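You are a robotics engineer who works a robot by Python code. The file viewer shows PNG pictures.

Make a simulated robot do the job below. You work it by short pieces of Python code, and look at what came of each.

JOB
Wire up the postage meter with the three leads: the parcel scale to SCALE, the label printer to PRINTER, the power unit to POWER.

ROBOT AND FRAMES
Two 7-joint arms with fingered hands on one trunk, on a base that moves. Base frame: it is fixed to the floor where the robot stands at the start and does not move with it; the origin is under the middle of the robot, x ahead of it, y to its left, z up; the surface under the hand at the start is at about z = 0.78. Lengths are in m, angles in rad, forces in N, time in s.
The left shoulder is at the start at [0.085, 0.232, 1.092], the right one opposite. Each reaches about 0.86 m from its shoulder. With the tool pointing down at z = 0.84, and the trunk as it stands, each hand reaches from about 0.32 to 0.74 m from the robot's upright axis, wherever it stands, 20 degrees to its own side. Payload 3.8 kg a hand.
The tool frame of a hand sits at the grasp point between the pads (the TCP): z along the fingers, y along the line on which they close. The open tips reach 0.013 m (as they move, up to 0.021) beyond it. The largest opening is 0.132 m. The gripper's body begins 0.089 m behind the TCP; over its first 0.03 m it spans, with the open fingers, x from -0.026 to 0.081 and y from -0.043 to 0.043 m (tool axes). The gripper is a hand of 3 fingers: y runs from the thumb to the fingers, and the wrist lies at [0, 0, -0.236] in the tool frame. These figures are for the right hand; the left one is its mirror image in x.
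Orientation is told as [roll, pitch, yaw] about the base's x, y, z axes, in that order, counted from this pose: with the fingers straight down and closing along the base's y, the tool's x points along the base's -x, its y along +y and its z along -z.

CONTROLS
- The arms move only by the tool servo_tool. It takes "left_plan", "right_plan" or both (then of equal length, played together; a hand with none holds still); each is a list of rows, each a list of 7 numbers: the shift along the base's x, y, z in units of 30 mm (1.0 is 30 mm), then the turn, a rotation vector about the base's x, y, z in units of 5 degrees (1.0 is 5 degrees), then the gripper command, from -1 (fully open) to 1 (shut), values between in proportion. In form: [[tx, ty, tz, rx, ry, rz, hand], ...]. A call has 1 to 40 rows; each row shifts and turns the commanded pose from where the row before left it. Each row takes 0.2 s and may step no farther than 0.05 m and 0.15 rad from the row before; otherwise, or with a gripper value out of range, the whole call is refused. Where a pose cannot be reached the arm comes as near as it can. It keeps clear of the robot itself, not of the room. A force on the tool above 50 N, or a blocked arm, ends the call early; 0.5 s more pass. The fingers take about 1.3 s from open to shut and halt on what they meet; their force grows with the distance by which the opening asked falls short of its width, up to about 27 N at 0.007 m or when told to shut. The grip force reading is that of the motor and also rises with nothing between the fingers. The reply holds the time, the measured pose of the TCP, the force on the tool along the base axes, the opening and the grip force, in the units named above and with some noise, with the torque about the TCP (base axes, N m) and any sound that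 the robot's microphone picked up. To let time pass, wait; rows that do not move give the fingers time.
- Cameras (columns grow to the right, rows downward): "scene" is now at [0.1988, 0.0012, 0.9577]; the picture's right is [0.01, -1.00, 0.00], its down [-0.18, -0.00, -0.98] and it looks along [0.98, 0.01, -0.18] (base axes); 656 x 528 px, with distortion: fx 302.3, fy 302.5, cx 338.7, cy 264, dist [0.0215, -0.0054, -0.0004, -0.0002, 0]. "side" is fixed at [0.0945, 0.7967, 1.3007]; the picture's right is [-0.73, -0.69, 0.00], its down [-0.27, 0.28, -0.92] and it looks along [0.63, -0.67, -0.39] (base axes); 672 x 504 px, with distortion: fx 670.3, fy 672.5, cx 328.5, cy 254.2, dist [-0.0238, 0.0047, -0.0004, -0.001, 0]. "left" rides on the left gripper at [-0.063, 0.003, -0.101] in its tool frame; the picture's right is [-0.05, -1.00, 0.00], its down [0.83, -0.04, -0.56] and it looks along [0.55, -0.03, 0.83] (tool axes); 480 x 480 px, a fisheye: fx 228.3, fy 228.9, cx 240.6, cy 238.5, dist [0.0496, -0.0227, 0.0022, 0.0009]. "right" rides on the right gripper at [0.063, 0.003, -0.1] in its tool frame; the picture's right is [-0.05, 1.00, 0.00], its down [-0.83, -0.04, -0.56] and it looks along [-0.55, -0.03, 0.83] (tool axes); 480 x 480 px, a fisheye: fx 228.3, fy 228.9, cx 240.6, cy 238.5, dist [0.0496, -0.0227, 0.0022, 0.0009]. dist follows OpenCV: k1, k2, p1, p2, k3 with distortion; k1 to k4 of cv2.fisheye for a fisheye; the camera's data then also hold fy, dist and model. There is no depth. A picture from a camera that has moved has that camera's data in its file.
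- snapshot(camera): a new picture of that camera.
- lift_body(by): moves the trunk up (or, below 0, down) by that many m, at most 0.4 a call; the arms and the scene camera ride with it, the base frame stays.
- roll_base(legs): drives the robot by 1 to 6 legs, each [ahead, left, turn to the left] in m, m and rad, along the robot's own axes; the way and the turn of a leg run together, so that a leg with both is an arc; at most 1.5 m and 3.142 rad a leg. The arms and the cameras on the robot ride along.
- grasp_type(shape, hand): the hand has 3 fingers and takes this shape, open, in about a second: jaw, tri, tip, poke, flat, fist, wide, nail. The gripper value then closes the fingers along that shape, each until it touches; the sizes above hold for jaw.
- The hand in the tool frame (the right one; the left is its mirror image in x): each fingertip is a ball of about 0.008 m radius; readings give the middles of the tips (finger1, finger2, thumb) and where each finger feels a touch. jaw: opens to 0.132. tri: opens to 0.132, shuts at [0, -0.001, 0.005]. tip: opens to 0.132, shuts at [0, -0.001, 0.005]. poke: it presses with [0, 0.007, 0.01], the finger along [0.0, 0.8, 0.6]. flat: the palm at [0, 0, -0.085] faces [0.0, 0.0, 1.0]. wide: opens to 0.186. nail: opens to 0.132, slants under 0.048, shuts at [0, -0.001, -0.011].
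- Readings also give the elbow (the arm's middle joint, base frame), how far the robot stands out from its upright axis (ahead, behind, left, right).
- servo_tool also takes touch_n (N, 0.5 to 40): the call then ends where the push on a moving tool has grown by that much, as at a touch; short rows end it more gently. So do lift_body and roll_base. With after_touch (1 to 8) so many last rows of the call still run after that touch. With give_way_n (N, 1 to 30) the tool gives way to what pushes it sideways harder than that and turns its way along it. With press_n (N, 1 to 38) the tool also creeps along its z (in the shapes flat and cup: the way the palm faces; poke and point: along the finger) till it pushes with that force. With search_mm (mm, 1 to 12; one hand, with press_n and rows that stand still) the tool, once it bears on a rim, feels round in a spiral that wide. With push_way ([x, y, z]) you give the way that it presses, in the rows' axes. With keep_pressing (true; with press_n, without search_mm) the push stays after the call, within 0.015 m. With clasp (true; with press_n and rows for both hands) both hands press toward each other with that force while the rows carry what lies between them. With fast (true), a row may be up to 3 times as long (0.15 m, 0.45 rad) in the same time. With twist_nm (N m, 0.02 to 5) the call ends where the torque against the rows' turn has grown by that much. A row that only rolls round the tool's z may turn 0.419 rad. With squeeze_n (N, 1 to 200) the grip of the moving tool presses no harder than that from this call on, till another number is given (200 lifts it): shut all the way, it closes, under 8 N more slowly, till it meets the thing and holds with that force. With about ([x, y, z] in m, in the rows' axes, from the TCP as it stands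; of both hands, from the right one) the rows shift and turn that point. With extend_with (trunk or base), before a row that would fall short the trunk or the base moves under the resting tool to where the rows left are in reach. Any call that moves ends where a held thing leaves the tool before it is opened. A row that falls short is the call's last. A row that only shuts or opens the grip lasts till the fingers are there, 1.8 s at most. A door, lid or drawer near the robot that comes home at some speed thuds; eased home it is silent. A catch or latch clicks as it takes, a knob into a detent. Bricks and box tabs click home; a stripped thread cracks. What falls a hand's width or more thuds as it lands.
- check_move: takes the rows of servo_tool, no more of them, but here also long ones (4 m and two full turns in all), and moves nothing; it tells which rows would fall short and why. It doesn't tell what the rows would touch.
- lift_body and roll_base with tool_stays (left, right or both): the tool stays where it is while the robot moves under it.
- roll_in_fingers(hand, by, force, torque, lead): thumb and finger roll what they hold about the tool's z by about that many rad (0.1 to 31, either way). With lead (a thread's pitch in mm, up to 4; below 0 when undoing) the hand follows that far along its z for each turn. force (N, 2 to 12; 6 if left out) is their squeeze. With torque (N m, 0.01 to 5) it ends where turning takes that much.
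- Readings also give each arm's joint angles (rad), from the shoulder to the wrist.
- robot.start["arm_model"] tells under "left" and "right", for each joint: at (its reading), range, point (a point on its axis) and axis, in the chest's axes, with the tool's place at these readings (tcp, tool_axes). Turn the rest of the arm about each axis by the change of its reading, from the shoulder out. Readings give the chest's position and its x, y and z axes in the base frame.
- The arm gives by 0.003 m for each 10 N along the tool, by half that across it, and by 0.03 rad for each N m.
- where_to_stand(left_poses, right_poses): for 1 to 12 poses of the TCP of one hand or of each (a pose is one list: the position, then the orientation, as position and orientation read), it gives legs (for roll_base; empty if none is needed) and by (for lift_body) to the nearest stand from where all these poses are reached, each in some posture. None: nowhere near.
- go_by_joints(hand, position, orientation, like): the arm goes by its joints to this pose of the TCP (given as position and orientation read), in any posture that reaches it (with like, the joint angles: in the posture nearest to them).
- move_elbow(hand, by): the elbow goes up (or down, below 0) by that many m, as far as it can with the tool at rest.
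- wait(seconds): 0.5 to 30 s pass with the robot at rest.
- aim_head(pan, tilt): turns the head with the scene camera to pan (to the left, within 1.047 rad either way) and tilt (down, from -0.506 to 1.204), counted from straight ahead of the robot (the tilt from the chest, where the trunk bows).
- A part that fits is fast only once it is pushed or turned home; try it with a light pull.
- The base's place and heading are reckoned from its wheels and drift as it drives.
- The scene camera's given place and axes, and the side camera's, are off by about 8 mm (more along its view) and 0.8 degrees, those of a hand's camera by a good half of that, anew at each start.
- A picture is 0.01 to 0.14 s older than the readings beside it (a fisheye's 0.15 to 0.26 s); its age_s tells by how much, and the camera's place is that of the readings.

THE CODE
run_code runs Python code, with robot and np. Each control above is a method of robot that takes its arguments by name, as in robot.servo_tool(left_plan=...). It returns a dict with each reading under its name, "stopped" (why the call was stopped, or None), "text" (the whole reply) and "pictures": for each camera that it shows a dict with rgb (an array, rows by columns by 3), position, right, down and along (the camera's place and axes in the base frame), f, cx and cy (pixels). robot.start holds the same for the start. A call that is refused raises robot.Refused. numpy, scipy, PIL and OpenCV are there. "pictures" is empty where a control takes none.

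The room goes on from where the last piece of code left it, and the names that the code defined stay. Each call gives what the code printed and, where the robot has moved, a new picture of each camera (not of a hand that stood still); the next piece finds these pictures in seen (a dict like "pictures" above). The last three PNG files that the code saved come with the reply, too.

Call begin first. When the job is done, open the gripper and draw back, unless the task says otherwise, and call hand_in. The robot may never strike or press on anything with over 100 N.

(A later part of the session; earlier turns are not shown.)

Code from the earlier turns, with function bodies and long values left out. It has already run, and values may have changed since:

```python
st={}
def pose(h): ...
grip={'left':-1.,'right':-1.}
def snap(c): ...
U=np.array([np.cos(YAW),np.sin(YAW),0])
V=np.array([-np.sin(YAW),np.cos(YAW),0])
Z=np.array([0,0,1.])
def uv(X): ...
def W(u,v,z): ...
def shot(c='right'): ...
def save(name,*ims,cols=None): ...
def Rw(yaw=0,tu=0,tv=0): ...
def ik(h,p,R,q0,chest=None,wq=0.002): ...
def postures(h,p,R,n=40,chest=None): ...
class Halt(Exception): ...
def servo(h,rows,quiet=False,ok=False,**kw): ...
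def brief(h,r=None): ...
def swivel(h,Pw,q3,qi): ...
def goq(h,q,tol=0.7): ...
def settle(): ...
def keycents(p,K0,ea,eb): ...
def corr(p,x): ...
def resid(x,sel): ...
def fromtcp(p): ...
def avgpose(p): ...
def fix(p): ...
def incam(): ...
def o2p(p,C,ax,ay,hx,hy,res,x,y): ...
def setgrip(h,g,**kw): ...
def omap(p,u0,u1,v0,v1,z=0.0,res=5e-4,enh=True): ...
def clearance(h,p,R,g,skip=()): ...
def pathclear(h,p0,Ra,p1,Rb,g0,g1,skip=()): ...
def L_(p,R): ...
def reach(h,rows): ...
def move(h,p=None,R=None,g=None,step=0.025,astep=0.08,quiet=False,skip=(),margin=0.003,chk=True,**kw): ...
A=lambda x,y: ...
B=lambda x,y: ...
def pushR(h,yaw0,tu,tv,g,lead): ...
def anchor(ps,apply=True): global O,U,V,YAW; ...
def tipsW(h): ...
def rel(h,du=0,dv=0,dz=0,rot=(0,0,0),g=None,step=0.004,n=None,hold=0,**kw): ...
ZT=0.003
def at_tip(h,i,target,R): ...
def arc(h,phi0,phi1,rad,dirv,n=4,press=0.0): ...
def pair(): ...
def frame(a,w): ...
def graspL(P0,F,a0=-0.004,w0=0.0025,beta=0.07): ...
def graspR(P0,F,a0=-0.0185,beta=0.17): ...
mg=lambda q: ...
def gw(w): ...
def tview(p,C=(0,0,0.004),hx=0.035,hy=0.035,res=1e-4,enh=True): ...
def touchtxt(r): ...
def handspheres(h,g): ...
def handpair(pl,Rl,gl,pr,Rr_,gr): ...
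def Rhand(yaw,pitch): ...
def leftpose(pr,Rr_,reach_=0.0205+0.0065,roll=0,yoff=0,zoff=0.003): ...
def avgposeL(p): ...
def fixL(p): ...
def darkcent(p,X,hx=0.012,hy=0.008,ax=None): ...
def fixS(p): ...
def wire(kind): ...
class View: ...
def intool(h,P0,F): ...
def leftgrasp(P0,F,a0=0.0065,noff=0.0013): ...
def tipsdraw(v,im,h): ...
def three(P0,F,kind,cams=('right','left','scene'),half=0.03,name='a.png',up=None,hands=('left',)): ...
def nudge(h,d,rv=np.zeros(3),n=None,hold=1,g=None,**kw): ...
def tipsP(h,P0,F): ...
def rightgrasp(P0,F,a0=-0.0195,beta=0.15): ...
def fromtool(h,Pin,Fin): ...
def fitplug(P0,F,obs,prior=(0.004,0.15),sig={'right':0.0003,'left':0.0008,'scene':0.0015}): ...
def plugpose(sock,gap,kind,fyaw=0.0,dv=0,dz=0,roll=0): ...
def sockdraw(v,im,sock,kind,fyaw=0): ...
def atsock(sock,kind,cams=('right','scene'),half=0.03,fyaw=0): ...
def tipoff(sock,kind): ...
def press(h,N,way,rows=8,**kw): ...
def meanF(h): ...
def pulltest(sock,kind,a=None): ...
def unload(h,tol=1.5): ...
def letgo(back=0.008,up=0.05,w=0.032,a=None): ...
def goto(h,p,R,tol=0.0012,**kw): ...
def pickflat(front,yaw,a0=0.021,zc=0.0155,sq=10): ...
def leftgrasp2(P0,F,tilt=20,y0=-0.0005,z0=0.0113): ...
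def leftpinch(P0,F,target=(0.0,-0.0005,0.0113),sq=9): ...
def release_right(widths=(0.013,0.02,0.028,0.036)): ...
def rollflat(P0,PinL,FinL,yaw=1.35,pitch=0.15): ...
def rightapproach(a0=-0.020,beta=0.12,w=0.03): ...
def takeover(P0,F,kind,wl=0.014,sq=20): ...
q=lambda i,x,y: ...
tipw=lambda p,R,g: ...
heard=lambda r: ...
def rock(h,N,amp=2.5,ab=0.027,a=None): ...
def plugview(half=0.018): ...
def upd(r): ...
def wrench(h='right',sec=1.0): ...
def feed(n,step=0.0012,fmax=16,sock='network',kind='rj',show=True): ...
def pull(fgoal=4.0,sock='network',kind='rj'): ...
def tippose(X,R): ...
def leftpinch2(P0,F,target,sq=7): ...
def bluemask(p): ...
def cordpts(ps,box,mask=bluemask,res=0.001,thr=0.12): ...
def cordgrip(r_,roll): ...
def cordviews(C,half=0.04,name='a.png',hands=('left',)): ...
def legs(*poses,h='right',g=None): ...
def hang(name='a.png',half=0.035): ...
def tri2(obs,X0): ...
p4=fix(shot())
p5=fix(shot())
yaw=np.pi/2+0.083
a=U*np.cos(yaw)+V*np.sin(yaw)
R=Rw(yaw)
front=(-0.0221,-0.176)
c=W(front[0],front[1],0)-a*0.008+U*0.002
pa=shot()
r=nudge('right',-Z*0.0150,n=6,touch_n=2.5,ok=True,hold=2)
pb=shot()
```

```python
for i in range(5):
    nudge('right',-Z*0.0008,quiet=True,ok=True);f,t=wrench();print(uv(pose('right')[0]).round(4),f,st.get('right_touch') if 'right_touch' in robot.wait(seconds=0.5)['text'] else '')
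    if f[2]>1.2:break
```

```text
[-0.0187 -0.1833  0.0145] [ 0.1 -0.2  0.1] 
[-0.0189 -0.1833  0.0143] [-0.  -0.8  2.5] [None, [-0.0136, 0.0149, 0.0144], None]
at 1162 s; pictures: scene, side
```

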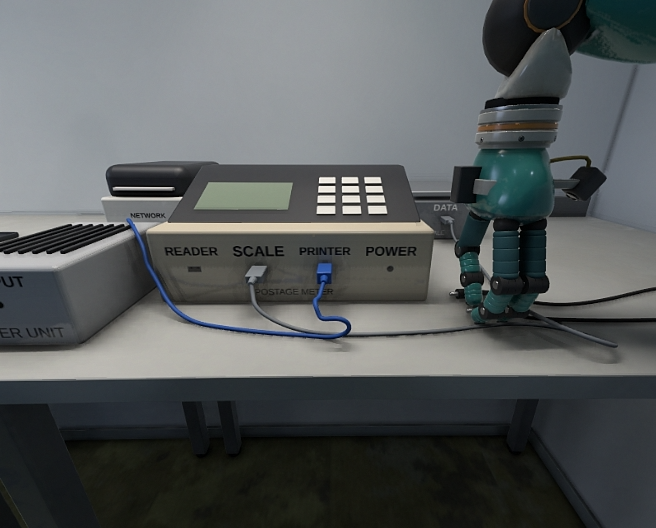

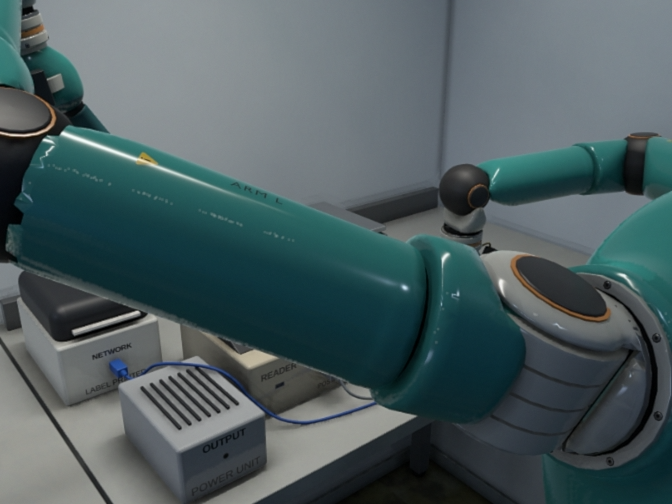

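```python
nudge('right',Z*0.0011,quiet=True,ok=True)
nudge('right',-a*0.0105,n=6,quiet=True,ok=True)
nudge('right',-U*0.0022,n=2,hold=2,ok=True)
pb=shot()
save('a.png',tview(pb,(0,0,0.0085),0.035,0.035))
```

```text
right uvz [-0.0206 -0.1935  0.0143] ori [-0.002   0.007   1.6574] Fuvz [-0.0842 -0.1136 -0.5   ] w 0.0178 gf 0.1 t 1164.4 | left_mean force: [0.39, -0.01, 0.16] | right_mean force: [0.04, -0.27, -0.08]
at 1164 s; pictures: scene, right, side, a.png
```

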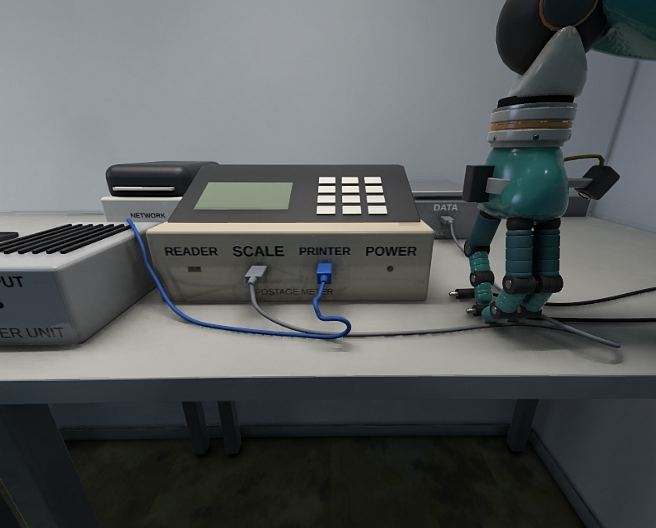

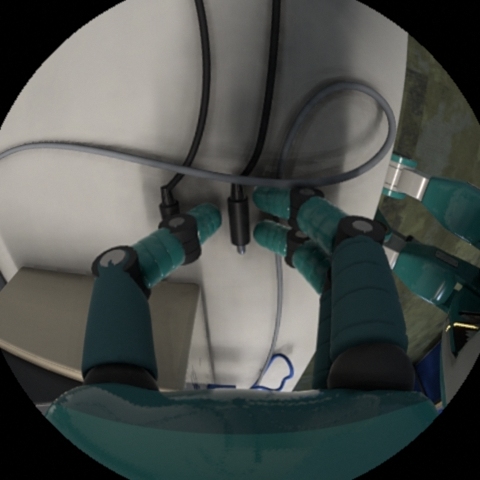

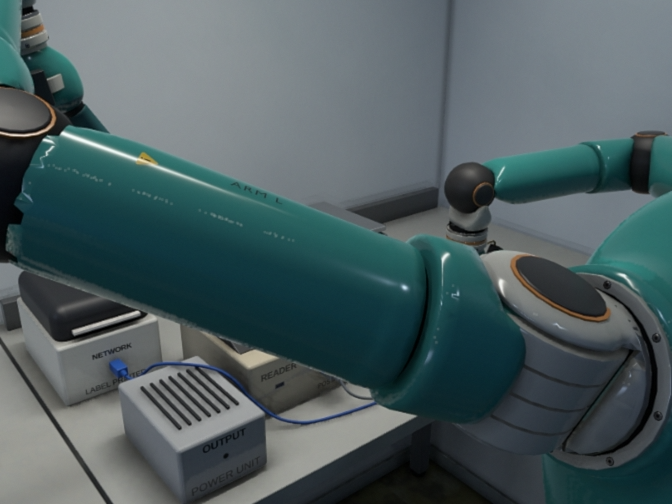

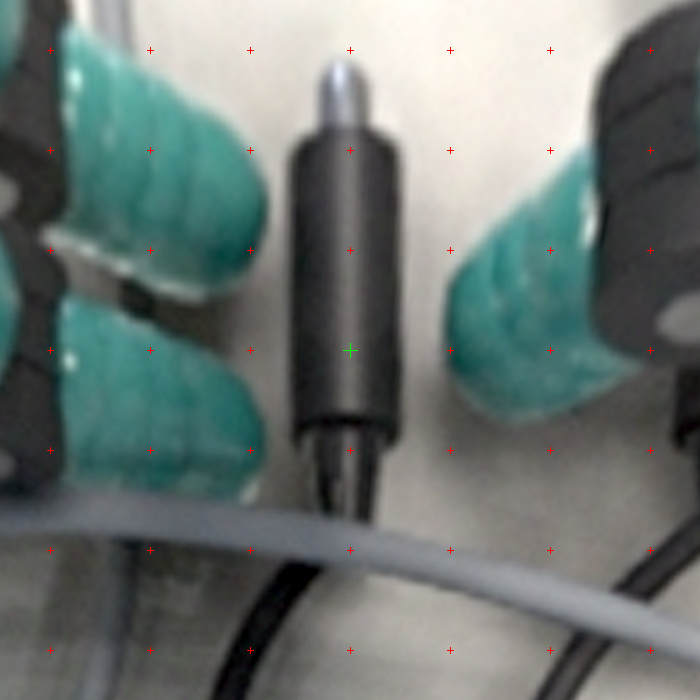

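```python
r=setgrip('right',1.0,squeeze_n=8);r=nudge('right',[0,0,0],hold=3);print(st['right_fingertips'])
pc=shot()
r=nudge('right',Z*0.010+a*0.01,n=5,hold=2)
pd=shot()
save('a.png',tview(pc,(0,0,0.0085),0.035,0.035),tview(pd,(0,0,0.0085),0.035,0.035))
save('b.png',View(fixS(snap('scene')),pose('right')[0],half=0.04).im)
```

```text
right uvz [-0.0205 -0.1936  0.0147] ori [-0.002   0.007   1.6574] Fuvz [-1.1723 -0.2752 -0.6   ] w 0.0068 gf 5.2 t 1166.5 | left_mean force: [0.07, 0.04, -0.14] | right_mean force: [0.35, -0.14, 0.63] | right_touch: [[0.0075, 0.0049, 0.0062], [-0.0111, 0.0028, 0.0072], [-0.0009, -0.0058, 0.0074]]
[[0.0116, 0.0093, 0.0049], [-0.0117, 0.0099, 0.0054], [-0.0002, -0.0119, 0.0045]]
right uvz [-0.0226 -0.1845  0.0245] ori [-0.002   0.007   1.6574] Fuvz [ 0.095   0.7218 -1.1   ] w 0.0 gf 6.0 t 1168.1 STOPPED: stopped in row 6 (right hand): the held thing left the tool; the commanded pose is now the measured one | stopped in row 6 (right hand): the held thing left the tool; the commanded pose is now the measured one
Traceback (most recent call last):
  File "code172", line 3, in <module>
    r=nudge('right',Z*0.010+a*0.01,n=5,hold=2)
  File "code54", line 7, in nudge
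    return servo(h,rows,**kw)
  File "code13", line 11, in servo
    if bad and not ok: raise Halt('move did not finish')
                       ^^^^^^^^^^^^^^^^^^^^^^^^^^^^^^^^^
Halt: move did not finish
at 1168 s; pictures: scene, right, side
```

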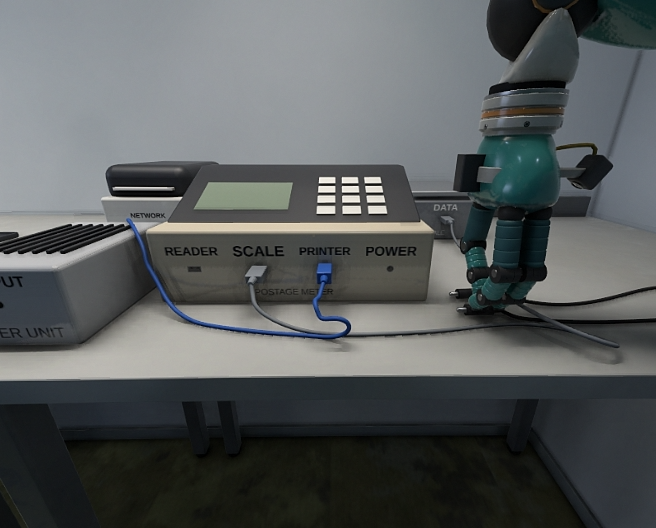

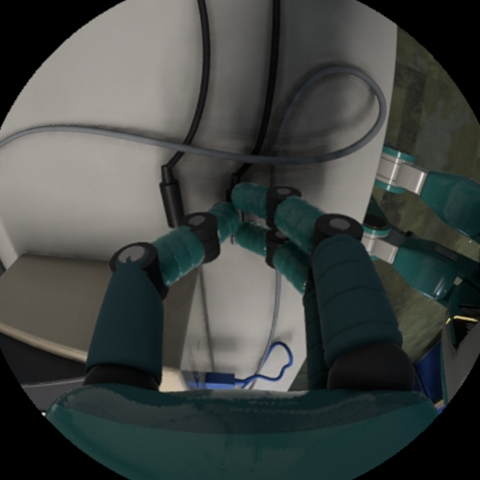

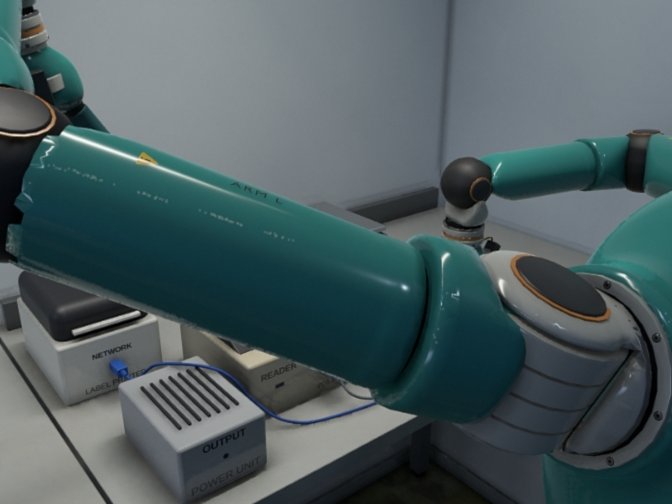

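```python
rel('right',dz=0.02,step=0.008,quiet=True)
goto('right',W(-0.02,-0.22,0.12),R,step=0.012)
r=upd(robot.grasp_type(shape='nail',hand='right'));grip['right']=-1;print(r['text'])
ims=[]
for w in (0.048,0.022,0.010):
    setgrip('right',gw(w));nudge('right',[0,0,0],hold=2);print(w,st['right_fingertips'])
    ims.append(View(fixS(snap('scene')),pose('right')[0],half=0.05,size=450).im);ims.append(View(fix(shot()),pose('right')[0],half=0.04,size=450,up=V).im)
save('a.png',*ims[::2],*ims[1::2],cols=3)
```

```text
right uvz [-0.0203 -0.2195  0.1195] ori [-0.003  -0.003   1.6474] Fuvz [-0.1175  0.7913 -0.1   ] w 0.0 gf 7.8 t 1172.4 | left_mean force: [0.23, 0.09, 0.17] | right_mean force: [-0.24, 0.13, -0.17]
clock: 1173.3
left_position: [0.7101, 0.522, 1.0987]
left_orientation: [-0.2, 0.002, -0.15]
left_ft_force: [-1.0, 0.3, 0.4]
left_wrist_torque: [0.0, 0.02, 0.0]
left_gripper_width: 0.0234
left_finger_force: 0.1
left_shape: jaw
left_fingertips: [[-0.0125, 0.0192, 0.0049], [0.0123, 0.0192, 0.0047], [-0.0005, -0.0203, 0.0041]]
left_joint angles: [2.339, 1.503, -1.388, 1.285, -1.108, 1.913, -1.161]
left_elbow: [0.4648, 0.6685, 1.2041]
right_position: [0.5702, -0.0127, 0.8996]
right_orientation: [-0.003, -0.001, 1.5]
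right_ft_force: [-0.2, -0.6, -0.1]
right_wrist_torque: [-0.03, 0.0, 0.0]
right_gripper_width: 0.1313
right_finger_force: 0.1
right_shape: nail
right_fingertips: [[0.013, 0.0667, 0.0083], [-0.0113, 0.0665, 0.0087], [-0.0003, -0.0694, 0.0071]]
right_joint angles: [1.789, 1.229, -1.037, 2.032, 1.689, -1.686, -1.981]
right_elbow: [0.408, -0.2603, 1.097]
trunk travel left (down, up): [-0.372, 0.109]
robot x, y, heading: [0.1406, 0.2295, -0.134]
stands out: [0.61, 0.28, 0.547, 0.515]
chest position: [0.1835, 0.2246, 1.0722]
chest axes: [[0.8822, -0.1215, -0.4549], [0.1364, 0.9907, 0.0], [0.4507, -0.062, 0.8905]]
head pan, tilt: [0.0, 0.353]
right uvz [-0.0202 -0.2196  0.1196] ori [-0.003  -0.003   1.6474] Fuvz [0.4907 0.7805 0.1   ] w 0.049 gf 0.1 t 1176.4 | left_mean force: [-0.16, -0.13, 0.23] | right_mean force: [0.19, -0.12, -0.29]
0.048 [[0.0108, 0.0324, -0.0106], [-0.0116, 0.032, -0.012], [0.0005, -0.033, -0.0123]]
right uvz [-0.0202 -0.2196  0.1196] ori [-0.003  -0.001   1.6474] Fuvz [ 0.425  -0.1391 -0.6   ] w 0.0226 gf 0.1 t 1178.6 | left_mean force: [0.27, -0.08, 0.44] | right_mean force: [0.16, -0.07, -0.13]
0.022 [[0.0116, 0.0193, -0.0106], [-0.0116, 0.0191, -0.0108], [-0.0005, -0.0204, -0.0117]]
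right uvz [-0.0202 -0.2196  0.1196] ori [-0.003  -0.001   1.6474] Fuvz [ 0.3222  0.5533 -0.1   ] w 0.0098 gf 0.0 t 1180.9 | left_mean force: [-0.04, 0.43, 0.14] | right_mean force: [-0.18, 0.11, -0.1]
0.01 [[0.0124, 0.0133, -0.0111], [-0.012, 0.013, -0.0113], [0.0004, -0.0142, -0.0109]]
at 1181 s; pictures: scene, right, side, a.png
```

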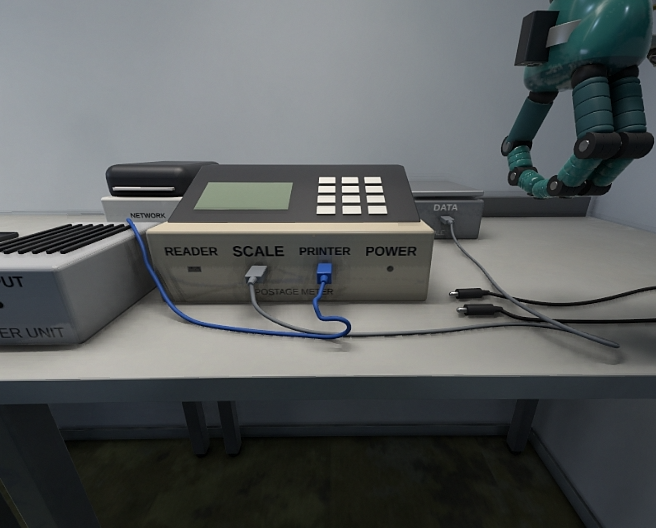

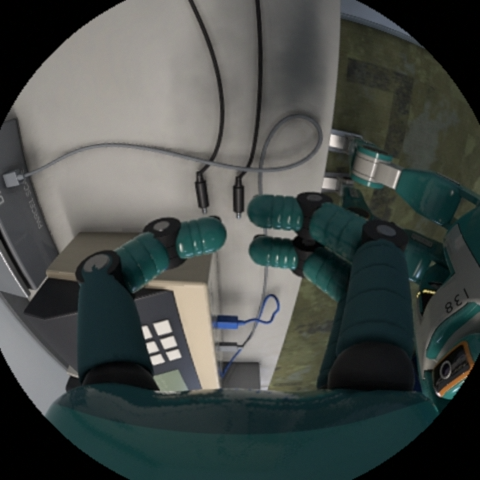

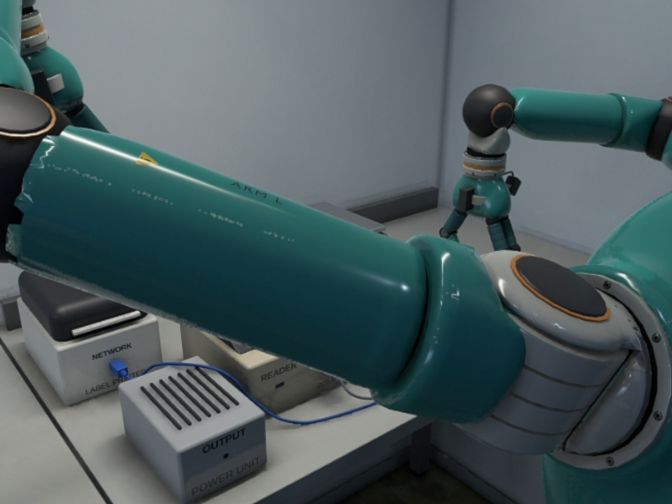

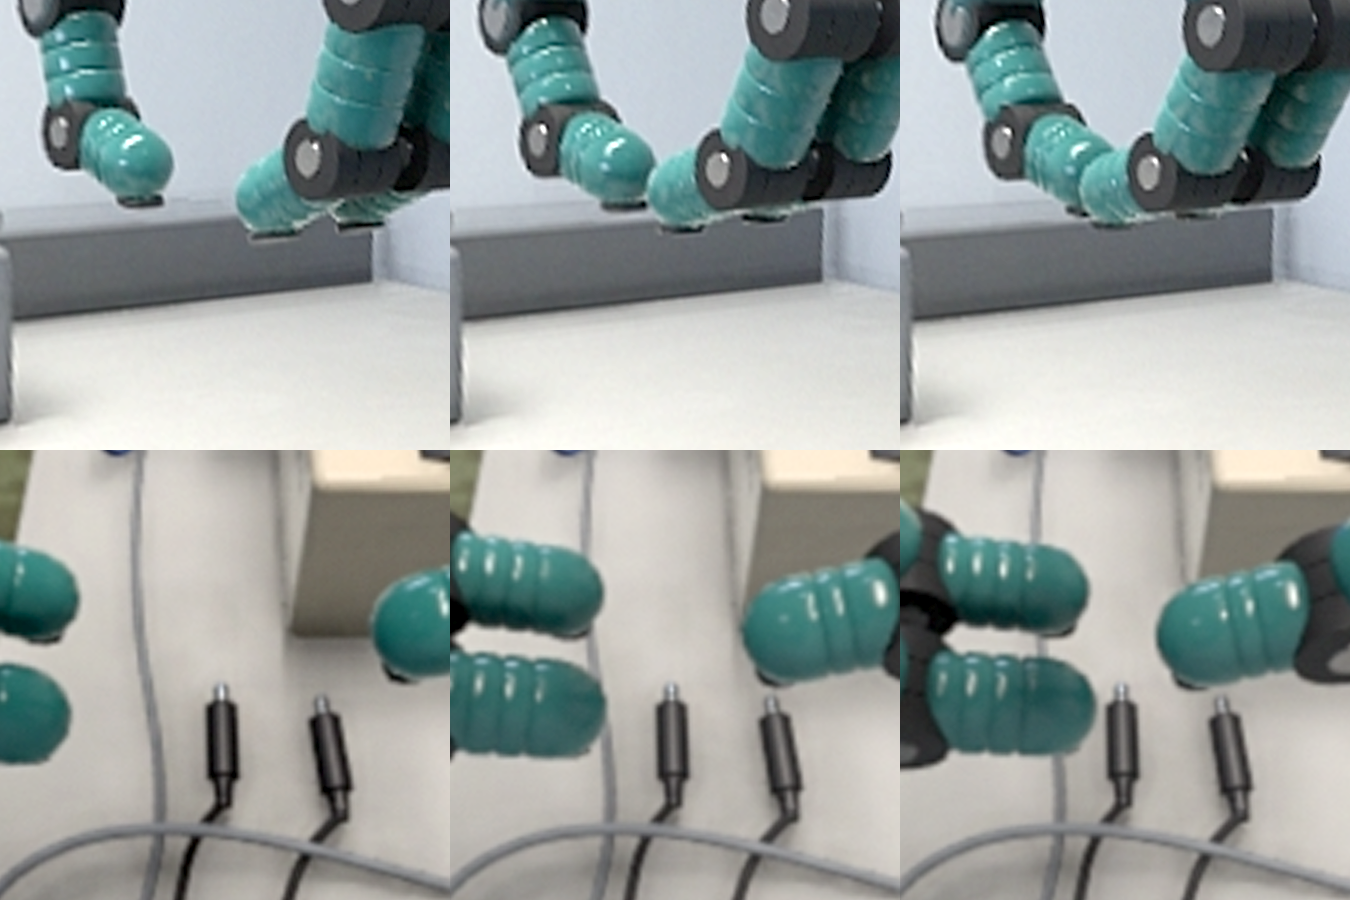

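```python
r=upd(robot.grasp_type(shape='jaw',hand='right'));grip['right']=-1
for w in (0.09,0.07,0.05,0.03,0.017):
    setgrip('right',gw(w));nudge('right',[0,0,0],hold=2,quiet=True);print(w,st['right_fingertips'])
goto('right',W(-0.02,-0.185,0.04),R,step=0.012);p5=fix(shot())
save('a.png',omap(p5,-0.07,0.05,-0.25,-0.13,z=0.0065,res=2e-4))
```

```text
0.09 [[0.0112, 0.0532, 0.0045], [-0.0119, 0.0533, 0.0054], [-0.0003, -0.0542, 0.004]]
0.07 [[0.0113, 0.0431, 0.0053], [-0.012, 0.0432, 0.0055], [0.0009, -0.0444, 0.0042]]
0.05 [[0.0115, 0.0332, 0.0051], [-0.0121, 0.0328, 0.0048], [-0.0006, -0.0346, 0.0035]]
0.03 [[0.0119, 0.0235, 0.0068], [-0.0119, 0.0231, 0.0049], [-0.0002, -0.0245, 0.0047]]
0.017 [[0.0125, 0.0169, 0.0048], [-0.0116, 0.0174, 0.0054], [0.0005, -0.0171, 0.0036]]
right uvz [-0.0191 -0.1851  0.0396] ori [-0.003   0.008   1.6564] Fuvz [ 0.0039 -0.7071 -0.5   ] w 0.0171 gf 0.0 t 1195.3
at 1195 s; pictures: scene, right, side, a.png
```

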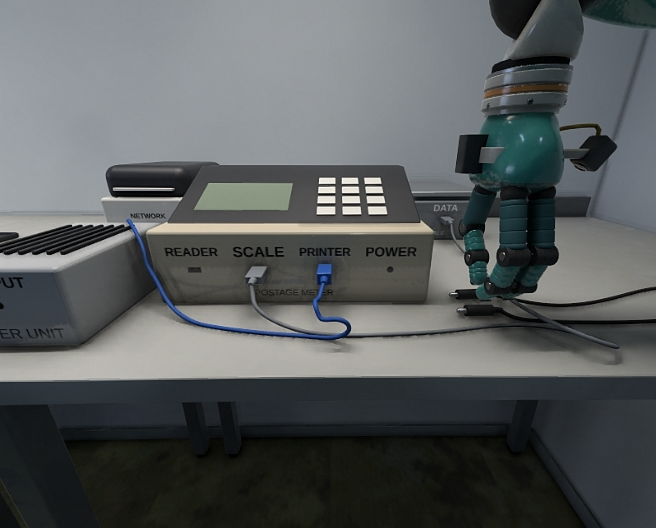

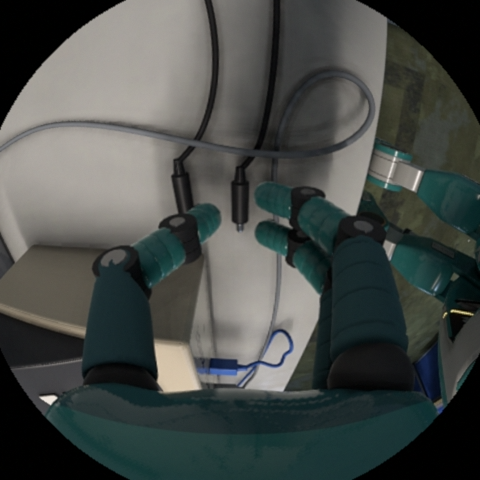

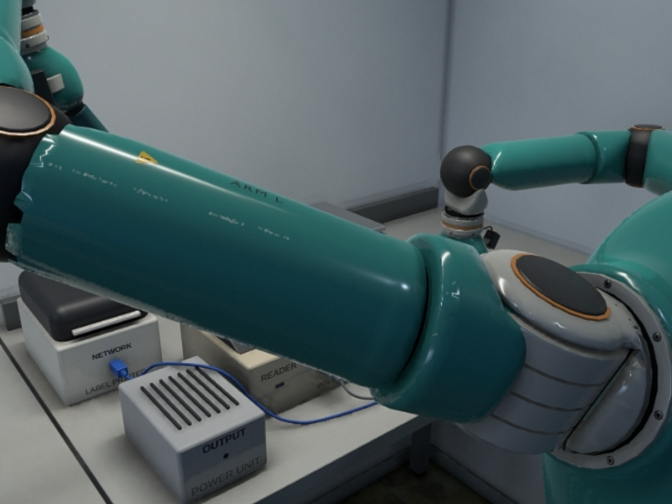

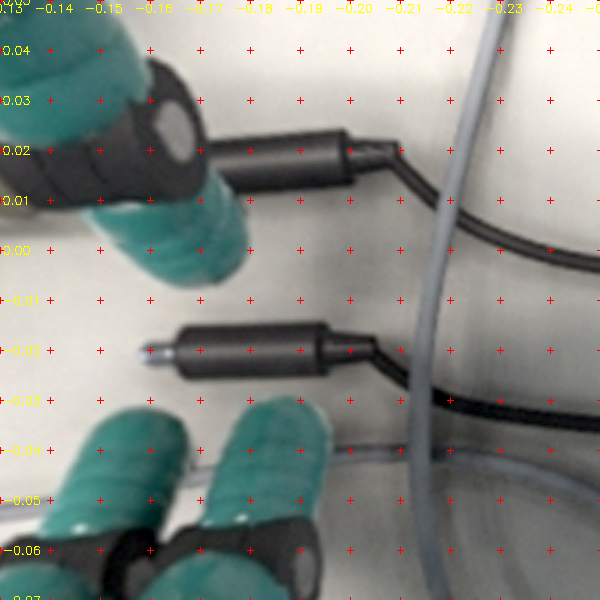

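```python
R=Rw(np.pi/2+0.015)
goto('right',W(-0.0175,-0.186,0.025),R,step=0.006,skip=('table',),tol=0.0006)
r=nudge('right',-Z*(uv(pose('right')[0])[2]-0.0150),n=5,touch_n=2.5,ok=True,hold=2)
for w in (0.03,0.045,0.06,0.075,0.085):
    g0=grip['right'];r=servo('right',[[0,0,0,0,0,0,g] for g in np.linspace(g0,gw(w),5)[1:]]+[[0,0,0,0,0,0,gw(w)]]*2,ok=True)
    if abs(st['right_ft_force'][2])>5:break
p5=fix(shot())
save('a.png',omap(p5,-0.11,0.08,-0.28,-0.10,z=0.0065,res=3e-4))
```

```text
right uvz [-0.0185 -0.1855  0.0237] ori [ 0.006  -0.002   1.5884] Fuvz [-0.0108 -0.6082  0.    ] w 0.0171 gf 0.0 t 1197.4 | left_mean force: [0.01, 0.08, -0.18] | right_mean force: [-0.05, 0.25, 0.13]
right uvz [-0.0176 -0.186   0.0152] ori [ 0.006  -0.002   1.5884] Fuvz [ 0.8354 -0.1792  0.6   ] w 0.0171 gf 0.1 t 1199.0 | left_mean force: [-0.1, 0.32, 0.17] | right_mean force: [0.22, 0.15, 0.13]
right uvz [-0.0176 -0.1857  0.0156] ori [ 0.006  -0.002   1.5884] Fuvz [-0.1978 -0.0294 -0.5   ] w 0.0289 gf 0.1 t 1200.8 | left_mean force: [-0.06, -0.15, 0.05] | right_mean force: [-0.02, 0.12, 0.05]
right uvz [-0.0176 -0.1857  0.0156] ori [ 0.006  -0.002   1.5884] Fuvz [ 0.0402  0.4104 -0.2   ] w 0.0434 gf 0.1 t 1203.0 | left_mean force: [0.02, 0.05, -0.05] | right_mean force: [0.05, -0.03, 0.19]
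right uvz [-0.0176 -0.1857  0.0156] ori [ 0.006  -0.002   1.5884] Fuvz [-0.0441  0.2967  0.4   ] w 0.0596 gf 0.1 t 1205.2 | left_mean force: [-0.06, 0.0, 0.04] | right_mean force: [-0.06, -0.11, 0.08]
right uvz [-0.0176 -0.1857  0.0156] ori [ 0.006  -0.002   1.5884] Fuvz [ 0.3702 -0.4505  0.4   ] w 0.0738 gf 0.0 t 1207.4 | left_mean force: [-0.24, 0.17, -0.06] | right_mean force: [0.17, -0.15, -0.03]
right uvz [-0.0176 -0.1857  0.0156] ori [ 0.006  -0.002   1.5884] Fuvz [-0.5788 -0.1871 -0.1   ] w 0.0822 gf 0.0 t 1209.2 | left_mean force: [-0.09, -0.07, 0.1] | right_mean force: [-0.28, 0.04, 0.0]
at 1209 s; pictures: scene, right, side, a.png
```

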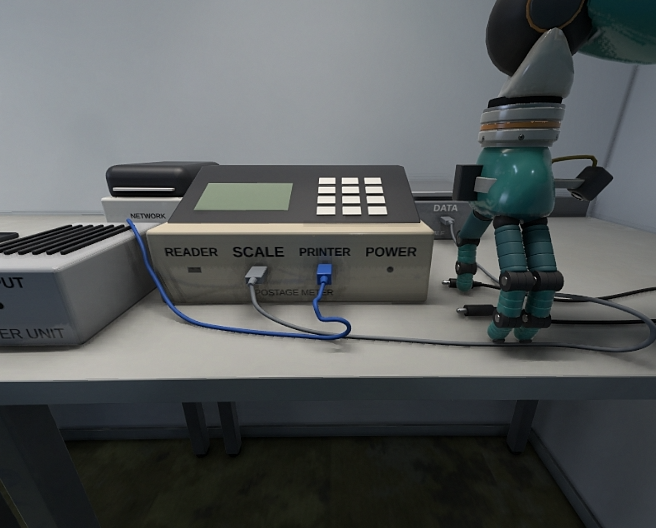

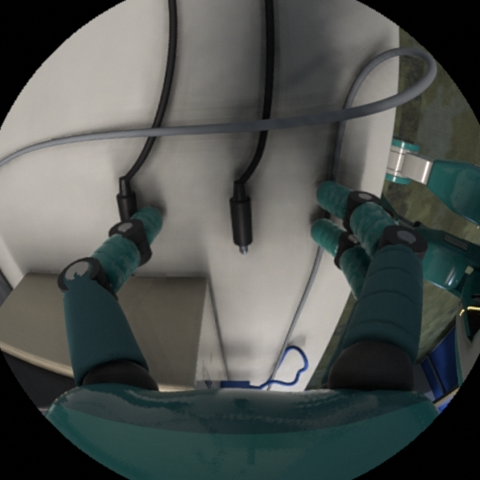

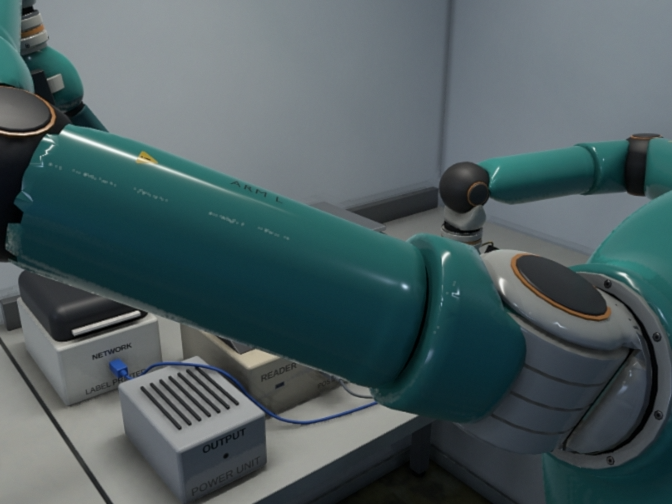

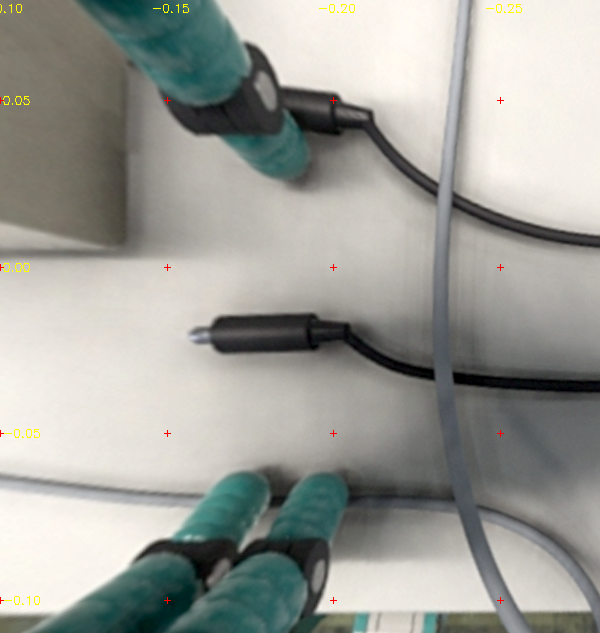

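```python
setgrip('right',gw(0.07));nudge('right',Z*0.012,quiet=True)
goto('right',W(-0.03,-0.20,0.11),R,step=0.012,skip=('table',))
r=upd(robot.grasp_type(shape='nail',hand='right'));grip['right']=-1
setgrip('right',gw(0.021))
goto('right',W(-0.02,-0.185,0.016),R,step=0.012,skip=('table',),tol=0.0006)
pa=shot();print(tipsW('right'))
save('a.png',tview(pa,(0,0,uv(pose('right')[0])[2]-0.0065),0.04,0.04))
```

```text
right uvz [-0.0304 -0.2009  0.1103] ori [-0.004  -0.002   1.5904] Fuvz [-0.1792 -0.8354 -0.4   ] w 0.0693 gf 0.1 t 1214.2
right uvz [-0.0198 -0.185   0.0157] ori [ 0.007  -0.002   1.5794] Fuvz [-0.4505 -0.3702 -0.2   ] w 0.0217 gf 0.0 t 1220.5
[[-0.0387 -0.1966  0.0258]
 [-0.0387 -0.1735  0.0271]
 [ 0.0002 -0.185   0.0278]]
at 1220 s; pictures: scene, right, side, a.png
```

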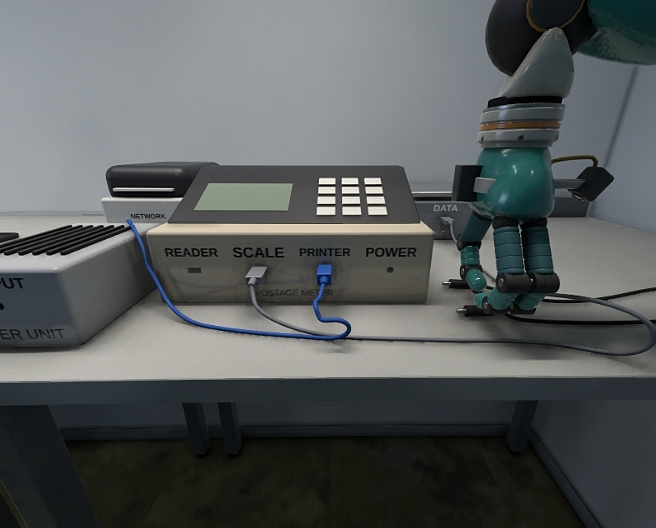

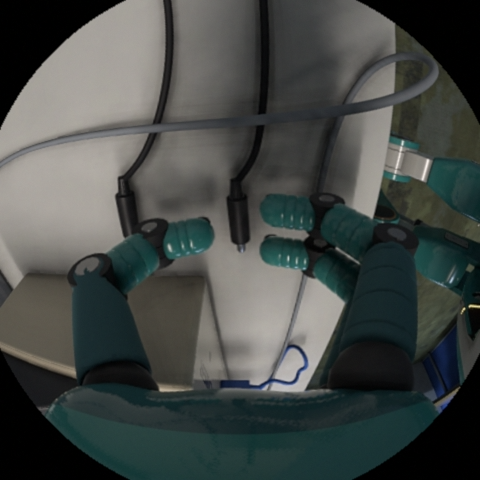

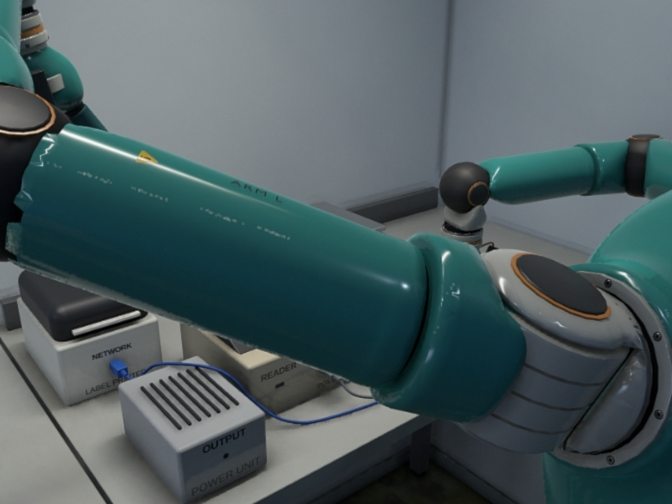

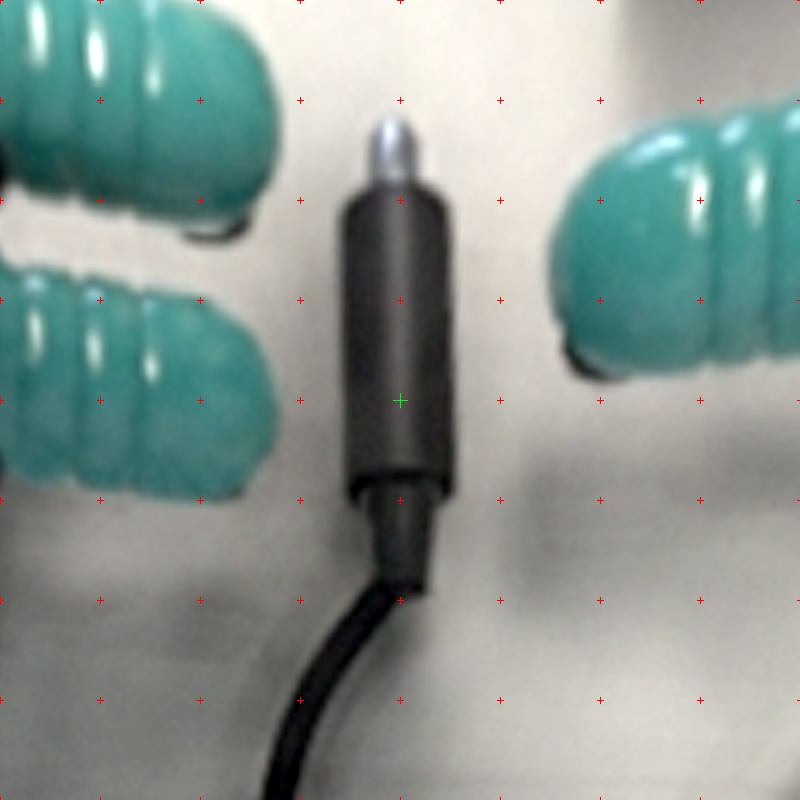

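```python
r=nudge('right',-Z*0.018,n=8,touch_n=2,ok=True,hold=0)
press('right',3,-Z,rows=5)
r=servo('right',[[0,0,0,0,0,0,1.0]]*10,press_n=3,push_way=[0,0,-1],squeeze_n=5,ok=True);print(st['right_fingertips'])
pc=shot()
r=nudge('right',Z*0.016,n=2,hold=4,ok=True);print(st['right_fingertips'])
pd=shot()
save('a.png',tview(pc,(0,0,-0.007),0.035,0.035),tview(pd,(0,0,-0.007),0.035,0.035))
save('b.png',View(fixS(snap('scene')),pose('right')[0],half=0.04).im)
```

```text
right uvz [-0.0204 -0.1857 -0.002 ] ori [ 0.007  -0.002   1.5794] Fuvz [-0.238  -0.4397  0.4   ] w 0.0217 gf 0.1 t 1222.4
right uvz [-0.021  -0.1835 -0.0028] ori [ 0.005  -0.002   1.5804] Fuvz [ 0.1028 -0.6924  3.    ] w 0.022 gf 0.0 t 1223.9 | left_mean force: [0.14, 0.08, -0.07] | right_mean force: [0.08, -0.21, 2.38] | right_touch: [[0.0116, 0.0152, -0.0036], -, [0.0002, -0.0201, -0.0025]]
right uvz [-0.0211 -0.1834 -0.0033] ori [ 0.008  -0.003   1.5804] Fuvz [-0.33    0.8609  3.1   ] w 0.0084 gf 5.0 t 1226.0 | left_mean force: [-0.04, -0.12, 0.07] | right_mean force: [-0.04, 0.17, 2.63] | right_touch: [[0.0107, 0.0065, -0.0087], [-0.0123, 0.0066, -0.0082], [-0.0005, -0.008, -0.0092]]
[[0.0116, 0.0112, -0.0117], [-0.0123, 0.0111, -0.0116], [-0.0006, -0.0141, -0.0129]]
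right uvz [-0.0191 -0.1846  0.0109] ori [ 0.008  -0.003   1.5804] Fuvz [-0.0842 -0.1136 -0.1   ] w 0.0081 gf 4.7 t 1227.3 | left_mean force: [-0.12, 0.11, -0.12] | right_mean force: [-0.19, -0.04, 0.03] | right_touch: [[0.0106, 0.0041, -0.0093], [-0.0119, 0.0053, -0.0102], [0.0006, -0.0071, -0.0094]]
[[0.0116, 0.0112, -0.0117], [-0.0123, 0.0111, -0.0116], [-0.0006, -0.0147, -0.012]]
at 1227 s; pictures: scene, right, side, a.png, b.png
```

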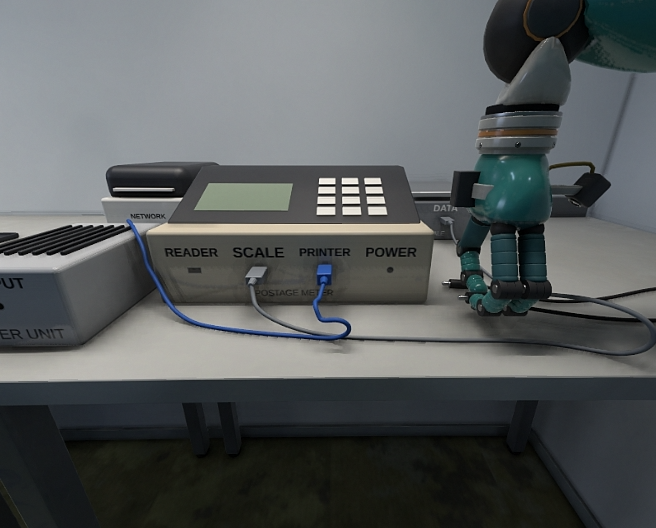

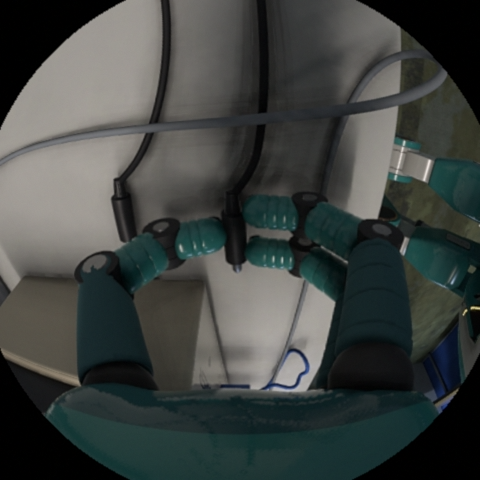

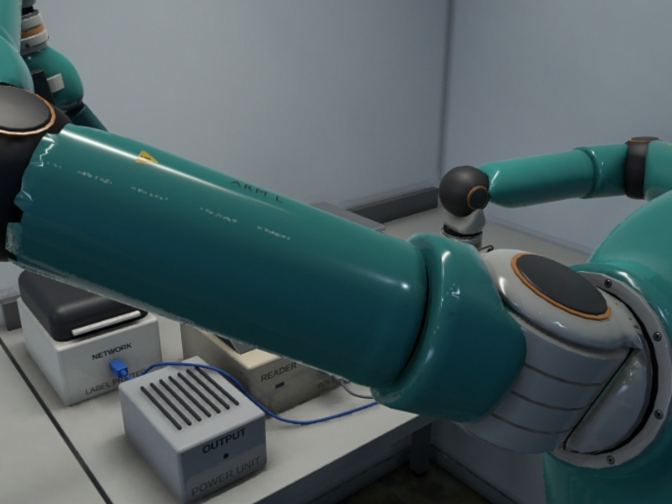

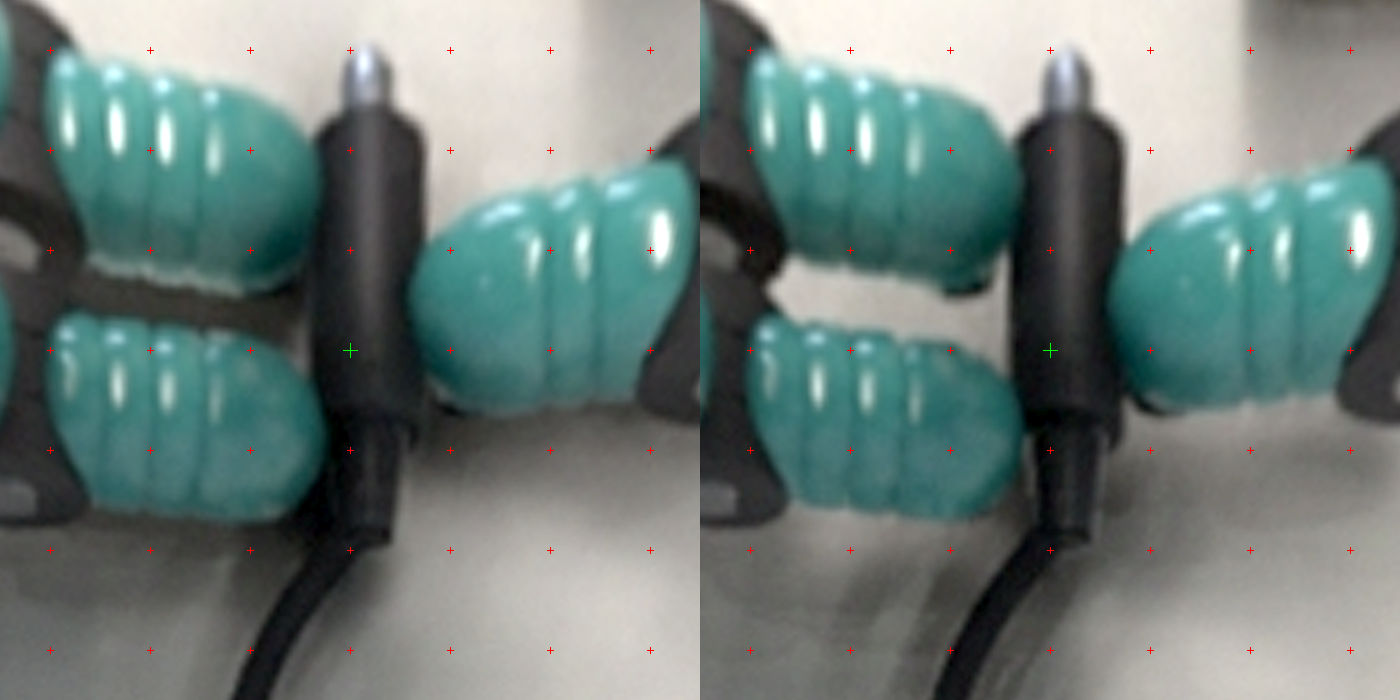

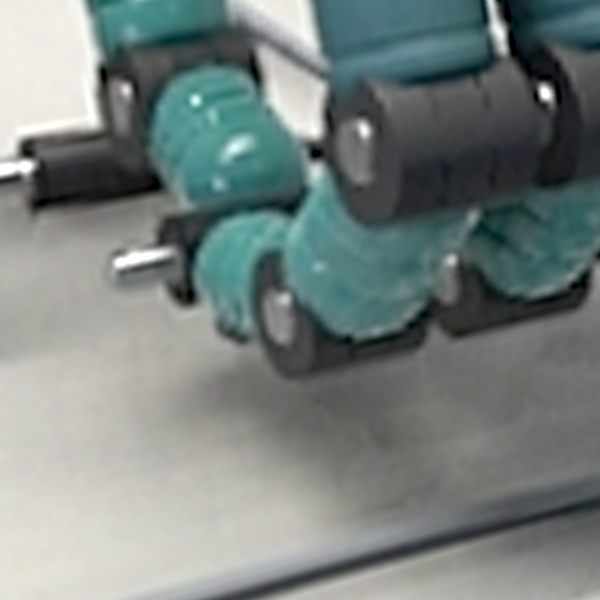

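```python
ims=[]
for sq in (8,12,15):
    r=servo('right',[[0,0,0,0,0,0,1.0]]*8,squeeze_n=sq,ok=True);print(st['right_fingertips'])
    ims.append((tview(shot(),(0,0,-0.0085),0.022,0.035),View(fixS(snap('scene')),pose('right')[0]+Z*0.008+V*0.012,half=0.025,size=440).im))
    if r['stopped'] or st['right_gripper_width']<0.005:break
save('a.png',*[i[0] for i in ims]);save('b.png',*[i[1] for i in ims])
```

```text
right uvz [-0.0192 -0.1845  0.0108] ori [ 0.008  -0.003   1.5804] Fuvz [-0.2713  0.4652  0.1   ] w 0.0074 gf 7.8 t 1229.0 | left_mean force: [0.02, -0.02, -0.16] | right_mean force: [-0.09, 0.17, 0.0] | right_touch: [[0.0092, 0.0052, -0.0104], [-0.0127, 0.005, -0.0095], [-0.0002, -0.0066, -0.0098]]
[[0.0116, 0.0112, -0.0117], [-0.0123, 0.0111, -0.0116], [0.0003, -0.0133, -0.0125]]
right uvz [-0.0191 -0.1846  0.0108] ori [ 0.008  -0.003   1.5804] Fuvz [ 0.3114 -0.0548  0.1   ] w 0.0068 gf 12.3 t 1230.7 | left_mean force: [-0.32, -0.09, 0.03] | right_mean force: [0.01, 0.13, 0.0] | right_touch: [[0.0101, 0.0059, -0.01], [-0.012, 0.0048, -0.0101], [-0.0004, -0.0071, -0.0097]]
[[0.012, 0.0095, -0.0111], [-0.0122, 0.0096, -0.0104], [-0.0006, -0.0127, -0.0131]]
right uvz [-0.0191 -0.1846  0.0107] ori [ 0.008  -0.003   1.5804] Fuvz [-0.3516 -0.3555 -1.2   ] w 0.006 gf 14.7 t 1232.4 | left_mean force: [-0.05, -0.02, 0.02] | right_mean force: [0.03, -0.04, -0.05] | right_touch: [[0.0104, 0.0048, -0.0101], [-0.0112, 0.0052, -0.0105], [0.0005, -0.0072, -0.0098]]
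[[0.012, 0.0095, -0.0111], [-0.0122, 0.0096, -0.0104], [0.0001, -0.0126, -0.0124]]
at 1232 s; pictures: scene, side, a.png, b.png
```

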